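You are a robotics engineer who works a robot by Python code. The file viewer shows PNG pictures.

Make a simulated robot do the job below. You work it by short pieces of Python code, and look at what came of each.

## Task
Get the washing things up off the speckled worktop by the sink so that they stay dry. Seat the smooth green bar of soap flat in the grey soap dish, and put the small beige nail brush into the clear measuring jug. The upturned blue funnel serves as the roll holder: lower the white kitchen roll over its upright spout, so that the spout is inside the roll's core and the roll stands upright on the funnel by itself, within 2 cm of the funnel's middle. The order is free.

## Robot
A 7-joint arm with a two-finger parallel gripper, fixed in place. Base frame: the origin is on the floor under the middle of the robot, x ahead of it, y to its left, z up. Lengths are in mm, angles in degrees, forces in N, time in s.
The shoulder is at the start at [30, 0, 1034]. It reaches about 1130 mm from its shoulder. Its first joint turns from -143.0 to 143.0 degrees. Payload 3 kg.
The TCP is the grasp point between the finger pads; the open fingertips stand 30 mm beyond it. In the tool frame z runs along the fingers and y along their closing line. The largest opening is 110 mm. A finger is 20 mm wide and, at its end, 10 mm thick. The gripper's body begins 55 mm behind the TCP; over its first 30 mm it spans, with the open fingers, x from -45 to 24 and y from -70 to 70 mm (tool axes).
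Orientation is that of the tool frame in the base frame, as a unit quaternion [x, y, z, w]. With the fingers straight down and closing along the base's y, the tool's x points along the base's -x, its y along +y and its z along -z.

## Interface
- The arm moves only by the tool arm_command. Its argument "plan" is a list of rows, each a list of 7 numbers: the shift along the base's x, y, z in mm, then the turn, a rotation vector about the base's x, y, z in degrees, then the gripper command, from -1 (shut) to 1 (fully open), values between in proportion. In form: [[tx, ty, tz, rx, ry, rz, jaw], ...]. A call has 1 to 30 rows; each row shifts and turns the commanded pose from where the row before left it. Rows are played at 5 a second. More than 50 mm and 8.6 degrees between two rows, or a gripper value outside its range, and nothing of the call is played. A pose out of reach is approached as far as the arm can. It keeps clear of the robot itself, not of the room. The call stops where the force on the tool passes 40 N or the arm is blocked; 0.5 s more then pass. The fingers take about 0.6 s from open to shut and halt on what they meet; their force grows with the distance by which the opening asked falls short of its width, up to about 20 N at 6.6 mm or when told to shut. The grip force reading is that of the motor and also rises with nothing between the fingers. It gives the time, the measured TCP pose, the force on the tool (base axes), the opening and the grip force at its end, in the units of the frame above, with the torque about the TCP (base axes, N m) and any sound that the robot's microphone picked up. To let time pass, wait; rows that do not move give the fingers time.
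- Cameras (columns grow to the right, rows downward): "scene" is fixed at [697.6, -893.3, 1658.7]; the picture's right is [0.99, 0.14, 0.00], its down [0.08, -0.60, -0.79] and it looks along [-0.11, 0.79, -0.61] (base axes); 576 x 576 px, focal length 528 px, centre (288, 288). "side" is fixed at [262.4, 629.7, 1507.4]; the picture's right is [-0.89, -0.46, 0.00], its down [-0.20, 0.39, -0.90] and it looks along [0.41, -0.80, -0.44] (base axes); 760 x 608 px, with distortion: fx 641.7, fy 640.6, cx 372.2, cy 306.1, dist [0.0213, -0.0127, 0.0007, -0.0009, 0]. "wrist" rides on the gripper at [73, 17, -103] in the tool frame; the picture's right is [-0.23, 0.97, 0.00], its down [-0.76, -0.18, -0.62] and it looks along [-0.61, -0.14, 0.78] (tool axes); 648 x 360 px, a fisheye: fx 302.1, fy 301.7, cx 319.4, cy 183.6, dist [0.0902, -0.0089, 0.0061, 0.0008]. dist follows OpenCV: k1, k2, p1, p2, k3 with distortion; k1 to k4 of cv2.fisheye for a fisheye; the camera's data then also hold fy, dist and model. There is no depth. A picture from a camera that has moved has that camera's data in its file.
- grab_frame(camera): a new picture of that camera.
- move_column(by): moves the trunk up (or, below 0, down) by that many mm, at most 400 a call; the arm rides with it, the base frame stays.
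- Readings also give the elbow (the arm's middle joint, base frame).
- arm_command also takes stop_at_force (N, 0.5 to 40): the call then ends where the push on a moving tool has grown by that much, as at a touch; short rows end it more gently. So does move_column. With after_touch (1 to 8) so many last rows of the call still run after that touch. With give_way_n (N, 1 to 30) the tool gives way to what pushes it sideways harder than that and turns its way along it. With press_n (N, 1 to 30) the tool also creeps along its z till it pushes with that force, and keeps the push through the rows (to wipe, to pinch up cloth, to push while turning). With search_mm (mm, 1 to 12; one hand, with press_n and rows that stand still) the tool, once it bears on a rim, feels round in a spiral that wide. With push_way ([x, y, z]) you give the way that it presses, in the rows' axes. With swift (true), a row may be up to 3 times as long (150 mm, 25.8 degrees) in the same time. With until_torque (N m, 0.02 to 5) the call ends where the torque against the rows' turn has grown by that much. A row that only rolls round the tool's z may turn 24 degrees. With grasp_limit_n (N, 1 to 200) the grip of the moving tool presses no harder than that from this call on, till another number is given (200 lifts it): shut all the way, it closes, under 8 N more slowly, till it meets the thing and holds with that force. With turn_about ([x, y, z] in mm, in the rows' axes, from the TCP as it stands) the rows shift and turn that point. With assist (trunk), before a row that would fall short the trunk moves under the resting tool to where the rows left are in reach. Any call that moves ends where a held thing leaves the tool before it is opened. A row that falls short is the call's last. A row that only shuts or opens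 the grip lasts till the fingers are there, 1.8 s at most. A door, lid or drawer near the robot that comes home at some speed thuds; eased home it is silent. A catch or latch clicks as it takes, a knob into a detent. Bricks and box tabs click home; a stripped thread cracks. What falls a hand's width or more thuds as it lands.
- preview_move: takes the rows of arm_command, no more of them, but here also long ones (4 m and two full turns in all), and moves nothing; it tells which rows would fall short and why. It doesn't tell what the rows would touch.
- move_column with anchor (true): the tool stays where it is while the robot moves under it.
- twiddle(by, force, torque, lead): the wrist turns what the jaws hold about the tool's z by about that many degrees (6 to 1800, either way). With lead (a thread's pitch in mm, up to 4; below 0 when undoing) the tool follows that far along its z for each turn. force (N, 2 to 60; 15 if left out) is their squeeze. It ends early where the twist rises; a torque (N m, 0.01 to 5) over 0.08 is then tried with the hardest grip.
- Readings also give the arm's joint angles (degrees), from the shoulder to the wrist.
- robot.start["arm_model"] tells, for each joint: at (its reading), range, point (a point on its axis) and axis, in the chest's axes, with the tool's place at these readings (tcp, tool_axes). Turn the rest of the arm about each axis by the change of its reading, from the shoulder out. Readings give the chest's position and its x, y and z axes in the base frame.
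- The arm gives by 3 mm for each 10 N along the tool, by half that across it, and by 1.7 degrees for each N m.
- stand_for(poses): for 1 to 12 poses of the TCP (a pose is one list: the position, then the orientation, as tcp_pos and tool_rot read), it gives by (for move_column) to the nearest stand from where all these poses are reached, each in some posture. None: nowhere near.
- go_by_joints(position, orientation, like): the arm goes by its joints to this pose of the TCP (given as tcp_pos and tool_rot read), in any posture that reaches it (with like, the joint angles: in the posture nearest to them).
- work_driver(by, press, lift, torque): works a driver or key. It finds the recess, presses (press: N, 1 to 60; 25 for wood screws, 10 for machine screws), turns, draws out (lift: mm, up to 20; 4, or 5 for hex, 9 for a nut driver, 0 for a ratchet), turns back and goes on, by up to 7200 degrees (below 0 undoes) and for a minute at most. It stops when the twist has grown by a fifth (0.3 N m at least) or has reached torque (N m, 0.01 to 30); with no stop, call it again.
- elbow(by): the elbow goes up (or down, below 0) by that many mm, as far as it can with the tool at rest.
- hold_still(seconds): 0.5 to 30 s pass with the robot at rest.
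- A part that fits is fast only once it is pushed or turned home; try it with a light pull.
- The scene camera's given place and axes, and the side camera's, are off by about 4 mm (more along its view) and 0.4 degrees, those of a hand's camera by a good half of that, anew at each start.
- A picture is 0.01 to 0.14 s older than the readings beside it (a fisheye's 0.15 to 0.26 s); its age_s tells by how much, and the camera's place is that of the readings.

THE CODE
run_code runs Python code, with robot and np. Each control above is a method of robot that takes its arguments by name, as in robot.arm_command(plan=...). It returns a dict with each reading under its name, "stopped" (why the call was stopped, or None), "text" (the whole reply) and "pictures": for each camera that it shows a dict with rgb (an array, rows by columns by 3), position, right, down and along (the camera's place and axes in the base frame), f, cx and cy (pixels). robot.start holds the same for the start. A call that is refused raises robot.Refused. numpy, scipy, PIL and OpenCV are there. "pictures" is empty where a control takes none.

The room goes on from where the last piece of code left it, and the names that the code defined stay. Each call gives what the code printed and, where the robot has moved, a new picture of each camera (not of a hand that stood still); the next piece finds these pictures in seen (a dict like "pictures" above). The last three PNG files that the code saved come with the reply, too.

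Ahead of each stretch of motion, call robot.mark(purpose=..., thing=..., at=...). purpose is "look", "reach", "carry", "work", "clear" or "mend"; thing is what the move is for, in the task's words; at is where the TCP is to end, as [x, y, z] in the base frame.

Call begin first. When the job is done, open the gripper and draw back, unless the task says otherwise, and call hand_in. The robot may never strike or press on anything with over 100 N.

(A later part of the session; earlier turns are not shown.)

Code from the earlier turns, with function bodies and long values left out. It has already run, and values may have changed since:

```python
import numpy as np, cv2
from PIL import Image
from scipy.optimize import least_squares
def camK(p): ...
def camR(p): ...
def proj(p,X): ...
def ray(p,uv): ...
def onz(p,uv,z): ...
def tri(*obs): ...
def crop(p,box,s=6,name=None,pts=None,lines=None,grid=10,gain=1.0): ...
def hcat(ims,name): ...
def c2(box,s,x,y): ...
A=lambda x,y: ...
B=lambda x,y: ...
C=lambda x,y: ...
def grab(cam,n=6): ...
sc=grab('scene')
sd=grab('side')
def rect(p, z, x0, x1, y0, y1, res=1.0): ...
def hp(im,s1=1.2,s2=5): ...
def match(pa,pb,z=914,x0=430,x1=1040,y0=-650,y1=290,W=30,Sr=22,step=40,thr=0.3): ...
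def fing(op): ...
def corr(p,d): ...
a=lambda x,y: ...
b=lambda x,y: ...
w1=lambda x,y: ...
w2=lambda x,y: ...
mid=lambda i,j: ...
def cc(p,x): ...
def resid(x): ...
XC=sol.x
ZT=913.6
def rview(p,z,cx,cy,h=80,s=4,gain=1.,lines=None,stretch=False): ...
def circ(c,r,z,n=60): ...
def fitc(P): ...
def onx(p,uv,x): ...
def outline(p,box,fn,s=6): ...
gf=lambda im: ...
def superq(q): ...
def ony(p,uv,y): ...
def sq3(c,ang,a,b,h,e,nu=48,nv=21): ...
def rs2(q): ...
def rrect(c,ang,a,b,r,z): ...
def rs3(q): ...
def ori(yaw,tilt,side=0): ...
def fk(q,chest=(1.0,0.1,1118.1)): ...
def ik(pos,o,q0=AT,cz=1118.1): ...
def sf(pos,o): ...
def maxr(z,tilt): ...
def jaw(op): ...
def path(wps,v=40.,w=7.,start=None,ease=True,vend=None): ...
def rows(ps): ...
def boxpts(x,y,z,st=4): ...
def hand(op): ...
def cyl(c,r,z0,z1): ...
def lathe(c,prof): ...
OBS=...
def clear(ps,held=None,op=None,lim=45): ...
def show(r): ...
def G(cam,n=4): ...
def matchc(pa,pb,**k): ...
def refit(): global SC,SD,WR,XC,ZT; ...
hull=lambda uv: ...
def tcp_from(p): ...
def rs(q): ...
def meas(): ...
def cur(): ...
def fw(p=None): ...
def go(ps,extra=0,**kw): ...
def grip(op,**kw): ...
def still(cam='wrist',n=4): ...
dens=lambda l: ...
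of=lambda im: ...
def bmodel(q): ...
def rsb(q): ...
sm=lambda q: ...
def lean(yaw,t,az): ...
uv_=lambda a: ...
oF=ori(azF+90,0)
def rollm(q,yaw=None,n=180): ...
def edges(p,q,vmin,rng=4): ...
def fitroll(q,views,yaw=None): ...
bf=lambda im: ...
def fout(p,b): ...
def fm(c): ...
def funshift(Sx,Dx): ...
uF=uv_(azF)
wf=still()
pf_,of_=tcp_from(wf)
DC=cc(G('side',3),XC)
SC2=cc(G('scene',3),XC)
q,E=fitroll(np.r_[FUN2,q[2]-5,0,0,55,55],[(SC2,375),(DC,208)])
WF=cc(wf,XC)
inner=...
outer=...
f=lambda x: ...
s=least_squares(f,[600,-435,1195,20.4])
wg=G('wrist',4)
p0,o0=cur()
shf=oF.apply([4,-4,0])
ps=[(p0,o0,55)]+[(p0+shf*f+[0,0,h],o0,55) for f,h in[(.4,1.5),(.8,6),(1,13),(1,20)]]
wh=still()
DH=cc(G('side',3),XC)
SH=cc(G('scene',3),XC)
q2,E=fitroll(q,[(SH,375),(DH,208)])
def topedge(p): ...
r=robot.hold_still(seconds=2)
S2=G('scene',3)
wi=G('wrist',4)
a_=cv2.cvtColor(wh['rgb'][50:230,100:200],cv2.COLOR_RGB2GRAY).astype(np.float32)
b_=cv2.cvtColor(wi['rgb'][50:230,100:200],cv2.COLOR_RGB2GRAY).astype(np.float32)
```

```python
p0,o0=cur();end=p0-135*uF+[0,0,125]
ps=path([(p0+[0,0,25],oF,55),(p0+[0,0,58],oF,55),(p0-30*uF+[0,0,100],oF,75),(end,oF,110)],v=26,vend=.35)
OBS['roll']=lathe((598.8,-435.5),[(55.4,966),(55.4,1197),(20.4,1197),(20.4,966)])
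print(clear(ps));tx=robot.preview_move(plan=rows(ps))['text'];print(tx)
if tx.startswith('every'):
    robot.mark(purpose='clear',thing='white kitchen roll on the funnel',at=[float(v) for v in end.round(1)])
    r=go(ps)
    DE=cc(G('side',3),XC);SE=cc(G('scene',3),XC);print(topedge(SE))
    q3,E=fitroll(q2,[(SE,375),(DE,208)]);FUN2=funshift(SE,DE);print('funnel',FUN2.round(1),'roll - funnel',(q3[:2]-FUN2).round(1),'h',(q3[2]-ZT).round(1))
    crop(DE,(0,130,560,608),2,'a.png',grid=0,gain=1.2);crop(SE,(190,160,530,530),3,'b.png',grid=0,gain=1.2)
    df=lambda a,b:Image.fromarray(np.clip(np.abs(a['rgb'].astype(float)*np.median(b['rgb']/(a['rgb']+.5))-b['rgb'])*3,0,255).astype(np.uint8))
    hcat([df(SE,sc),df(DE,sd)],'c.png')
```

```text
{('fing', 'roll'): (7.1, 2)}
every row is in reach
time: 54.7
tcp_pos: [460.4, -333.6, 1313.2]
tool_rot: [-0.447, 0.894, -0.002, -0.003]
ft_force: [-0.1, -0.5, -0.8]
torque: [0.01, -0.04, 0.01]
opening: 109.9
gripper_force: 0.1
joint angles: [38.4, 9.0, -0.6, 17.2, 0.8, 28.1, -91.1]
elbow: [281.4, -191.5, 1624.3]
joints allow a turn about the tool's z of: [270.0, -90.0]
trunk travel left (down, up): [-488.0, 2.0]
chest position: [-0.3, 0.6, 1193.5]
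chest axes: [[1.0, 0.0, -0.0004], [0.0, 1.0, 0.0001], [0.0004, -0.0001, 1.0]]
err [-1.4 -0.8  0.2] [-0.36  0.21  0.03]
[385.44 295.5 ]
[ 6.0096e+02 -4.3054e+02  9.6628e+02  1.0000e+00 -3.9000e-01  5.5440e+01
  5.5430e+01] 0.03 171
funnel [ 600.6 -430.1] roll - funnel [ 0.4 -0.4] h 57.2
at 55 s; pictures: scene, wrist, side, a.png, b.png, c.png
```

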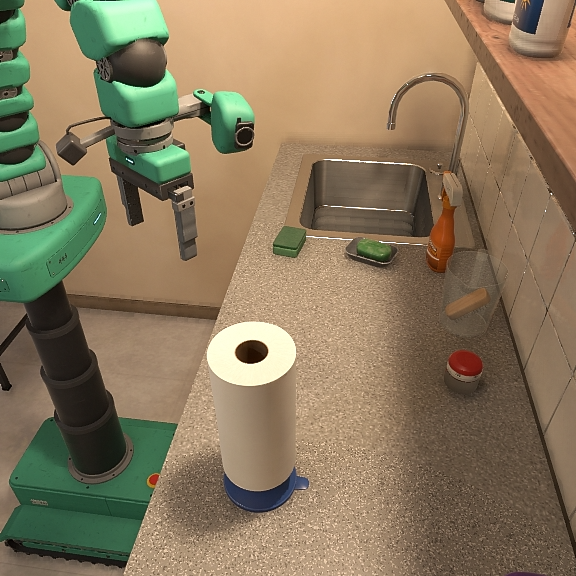

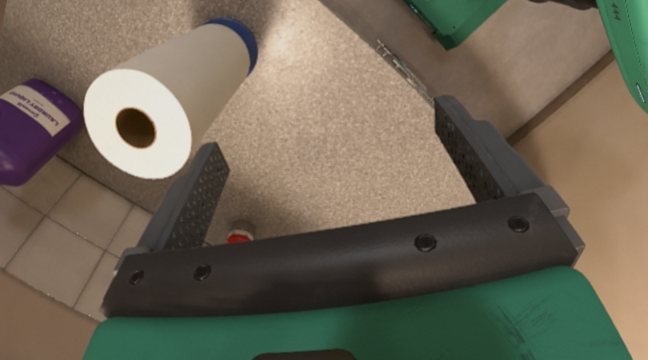

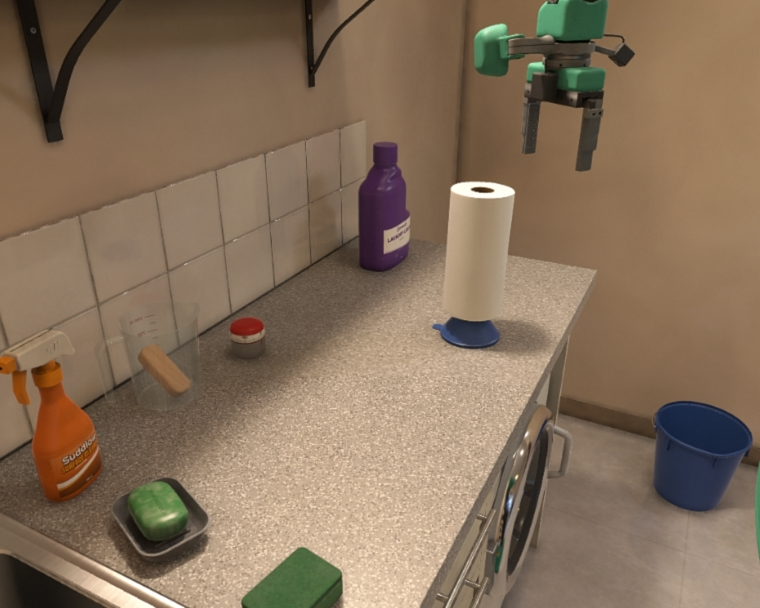

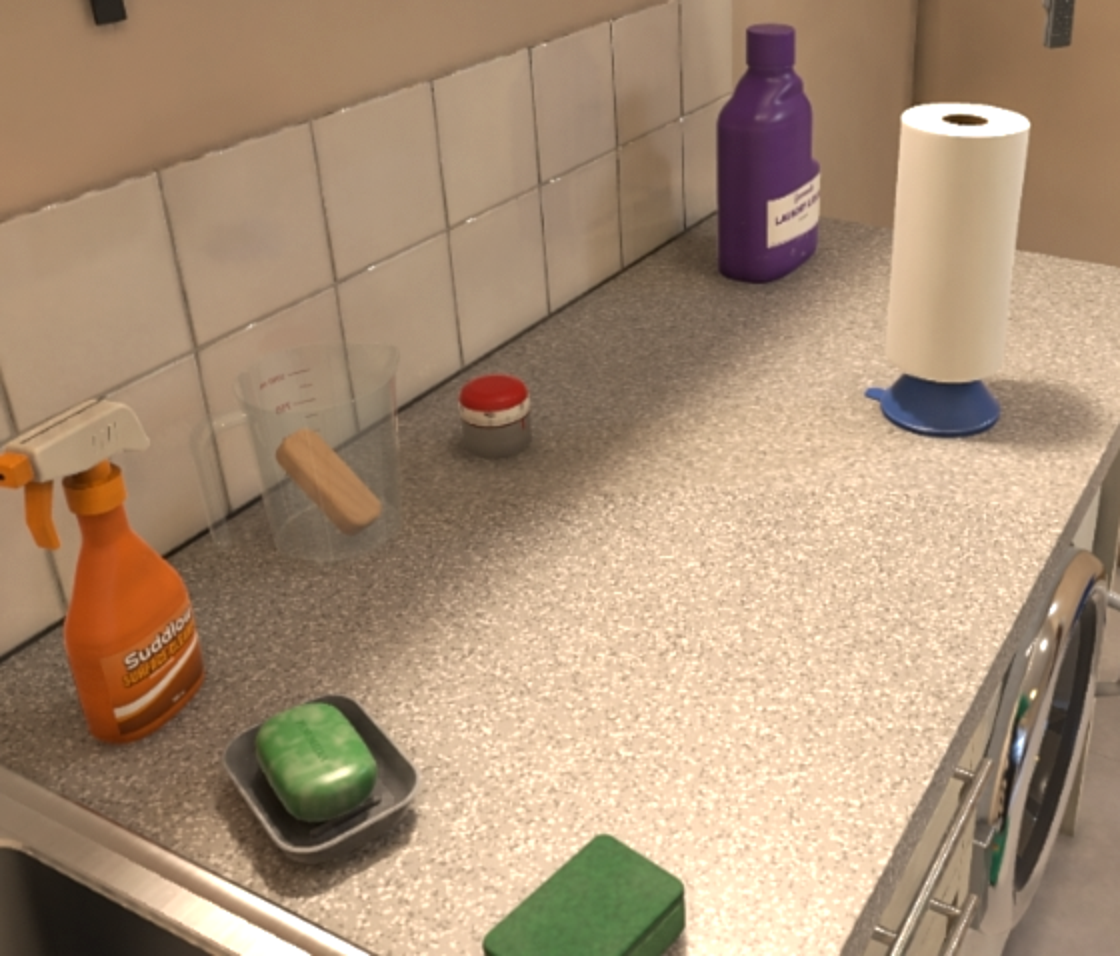

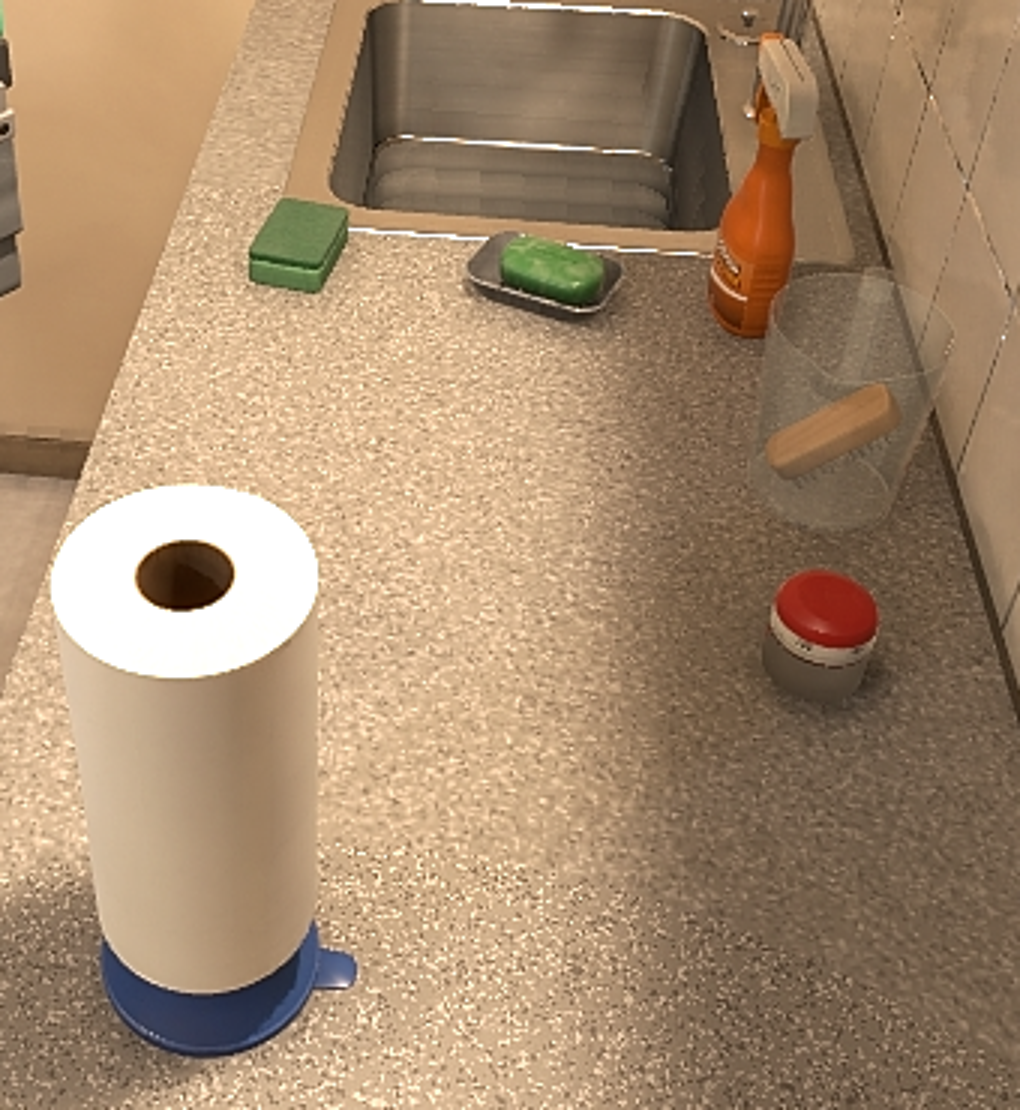

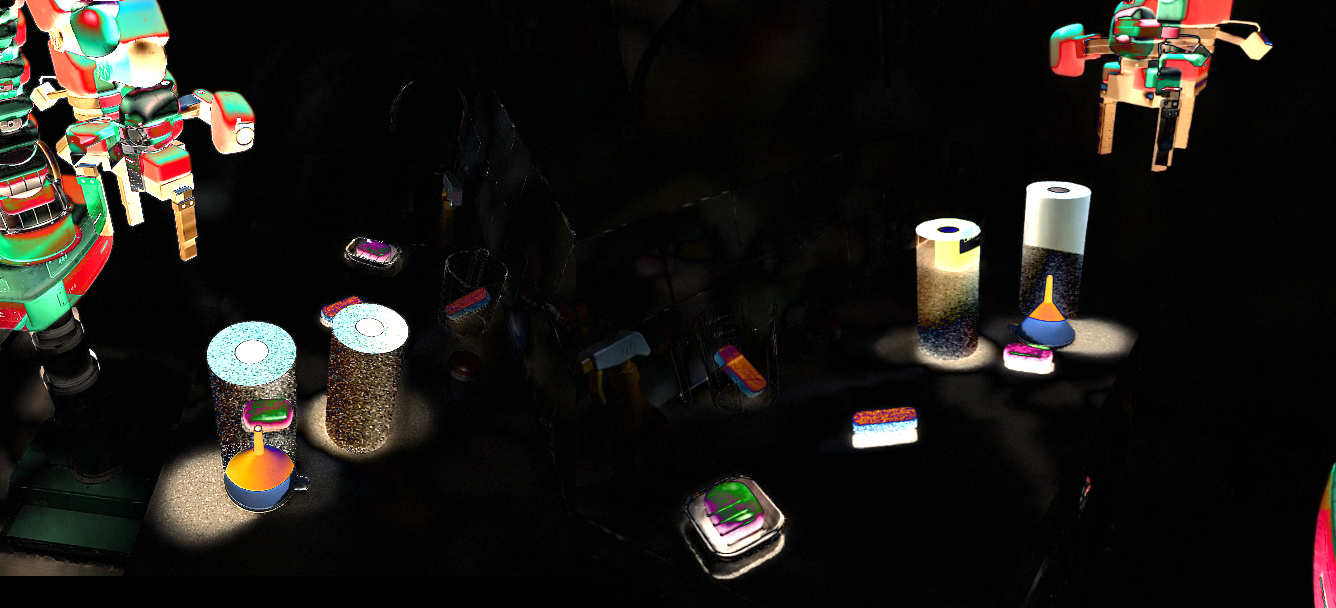

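Request:
hand_in()

```text
Handed in.
```

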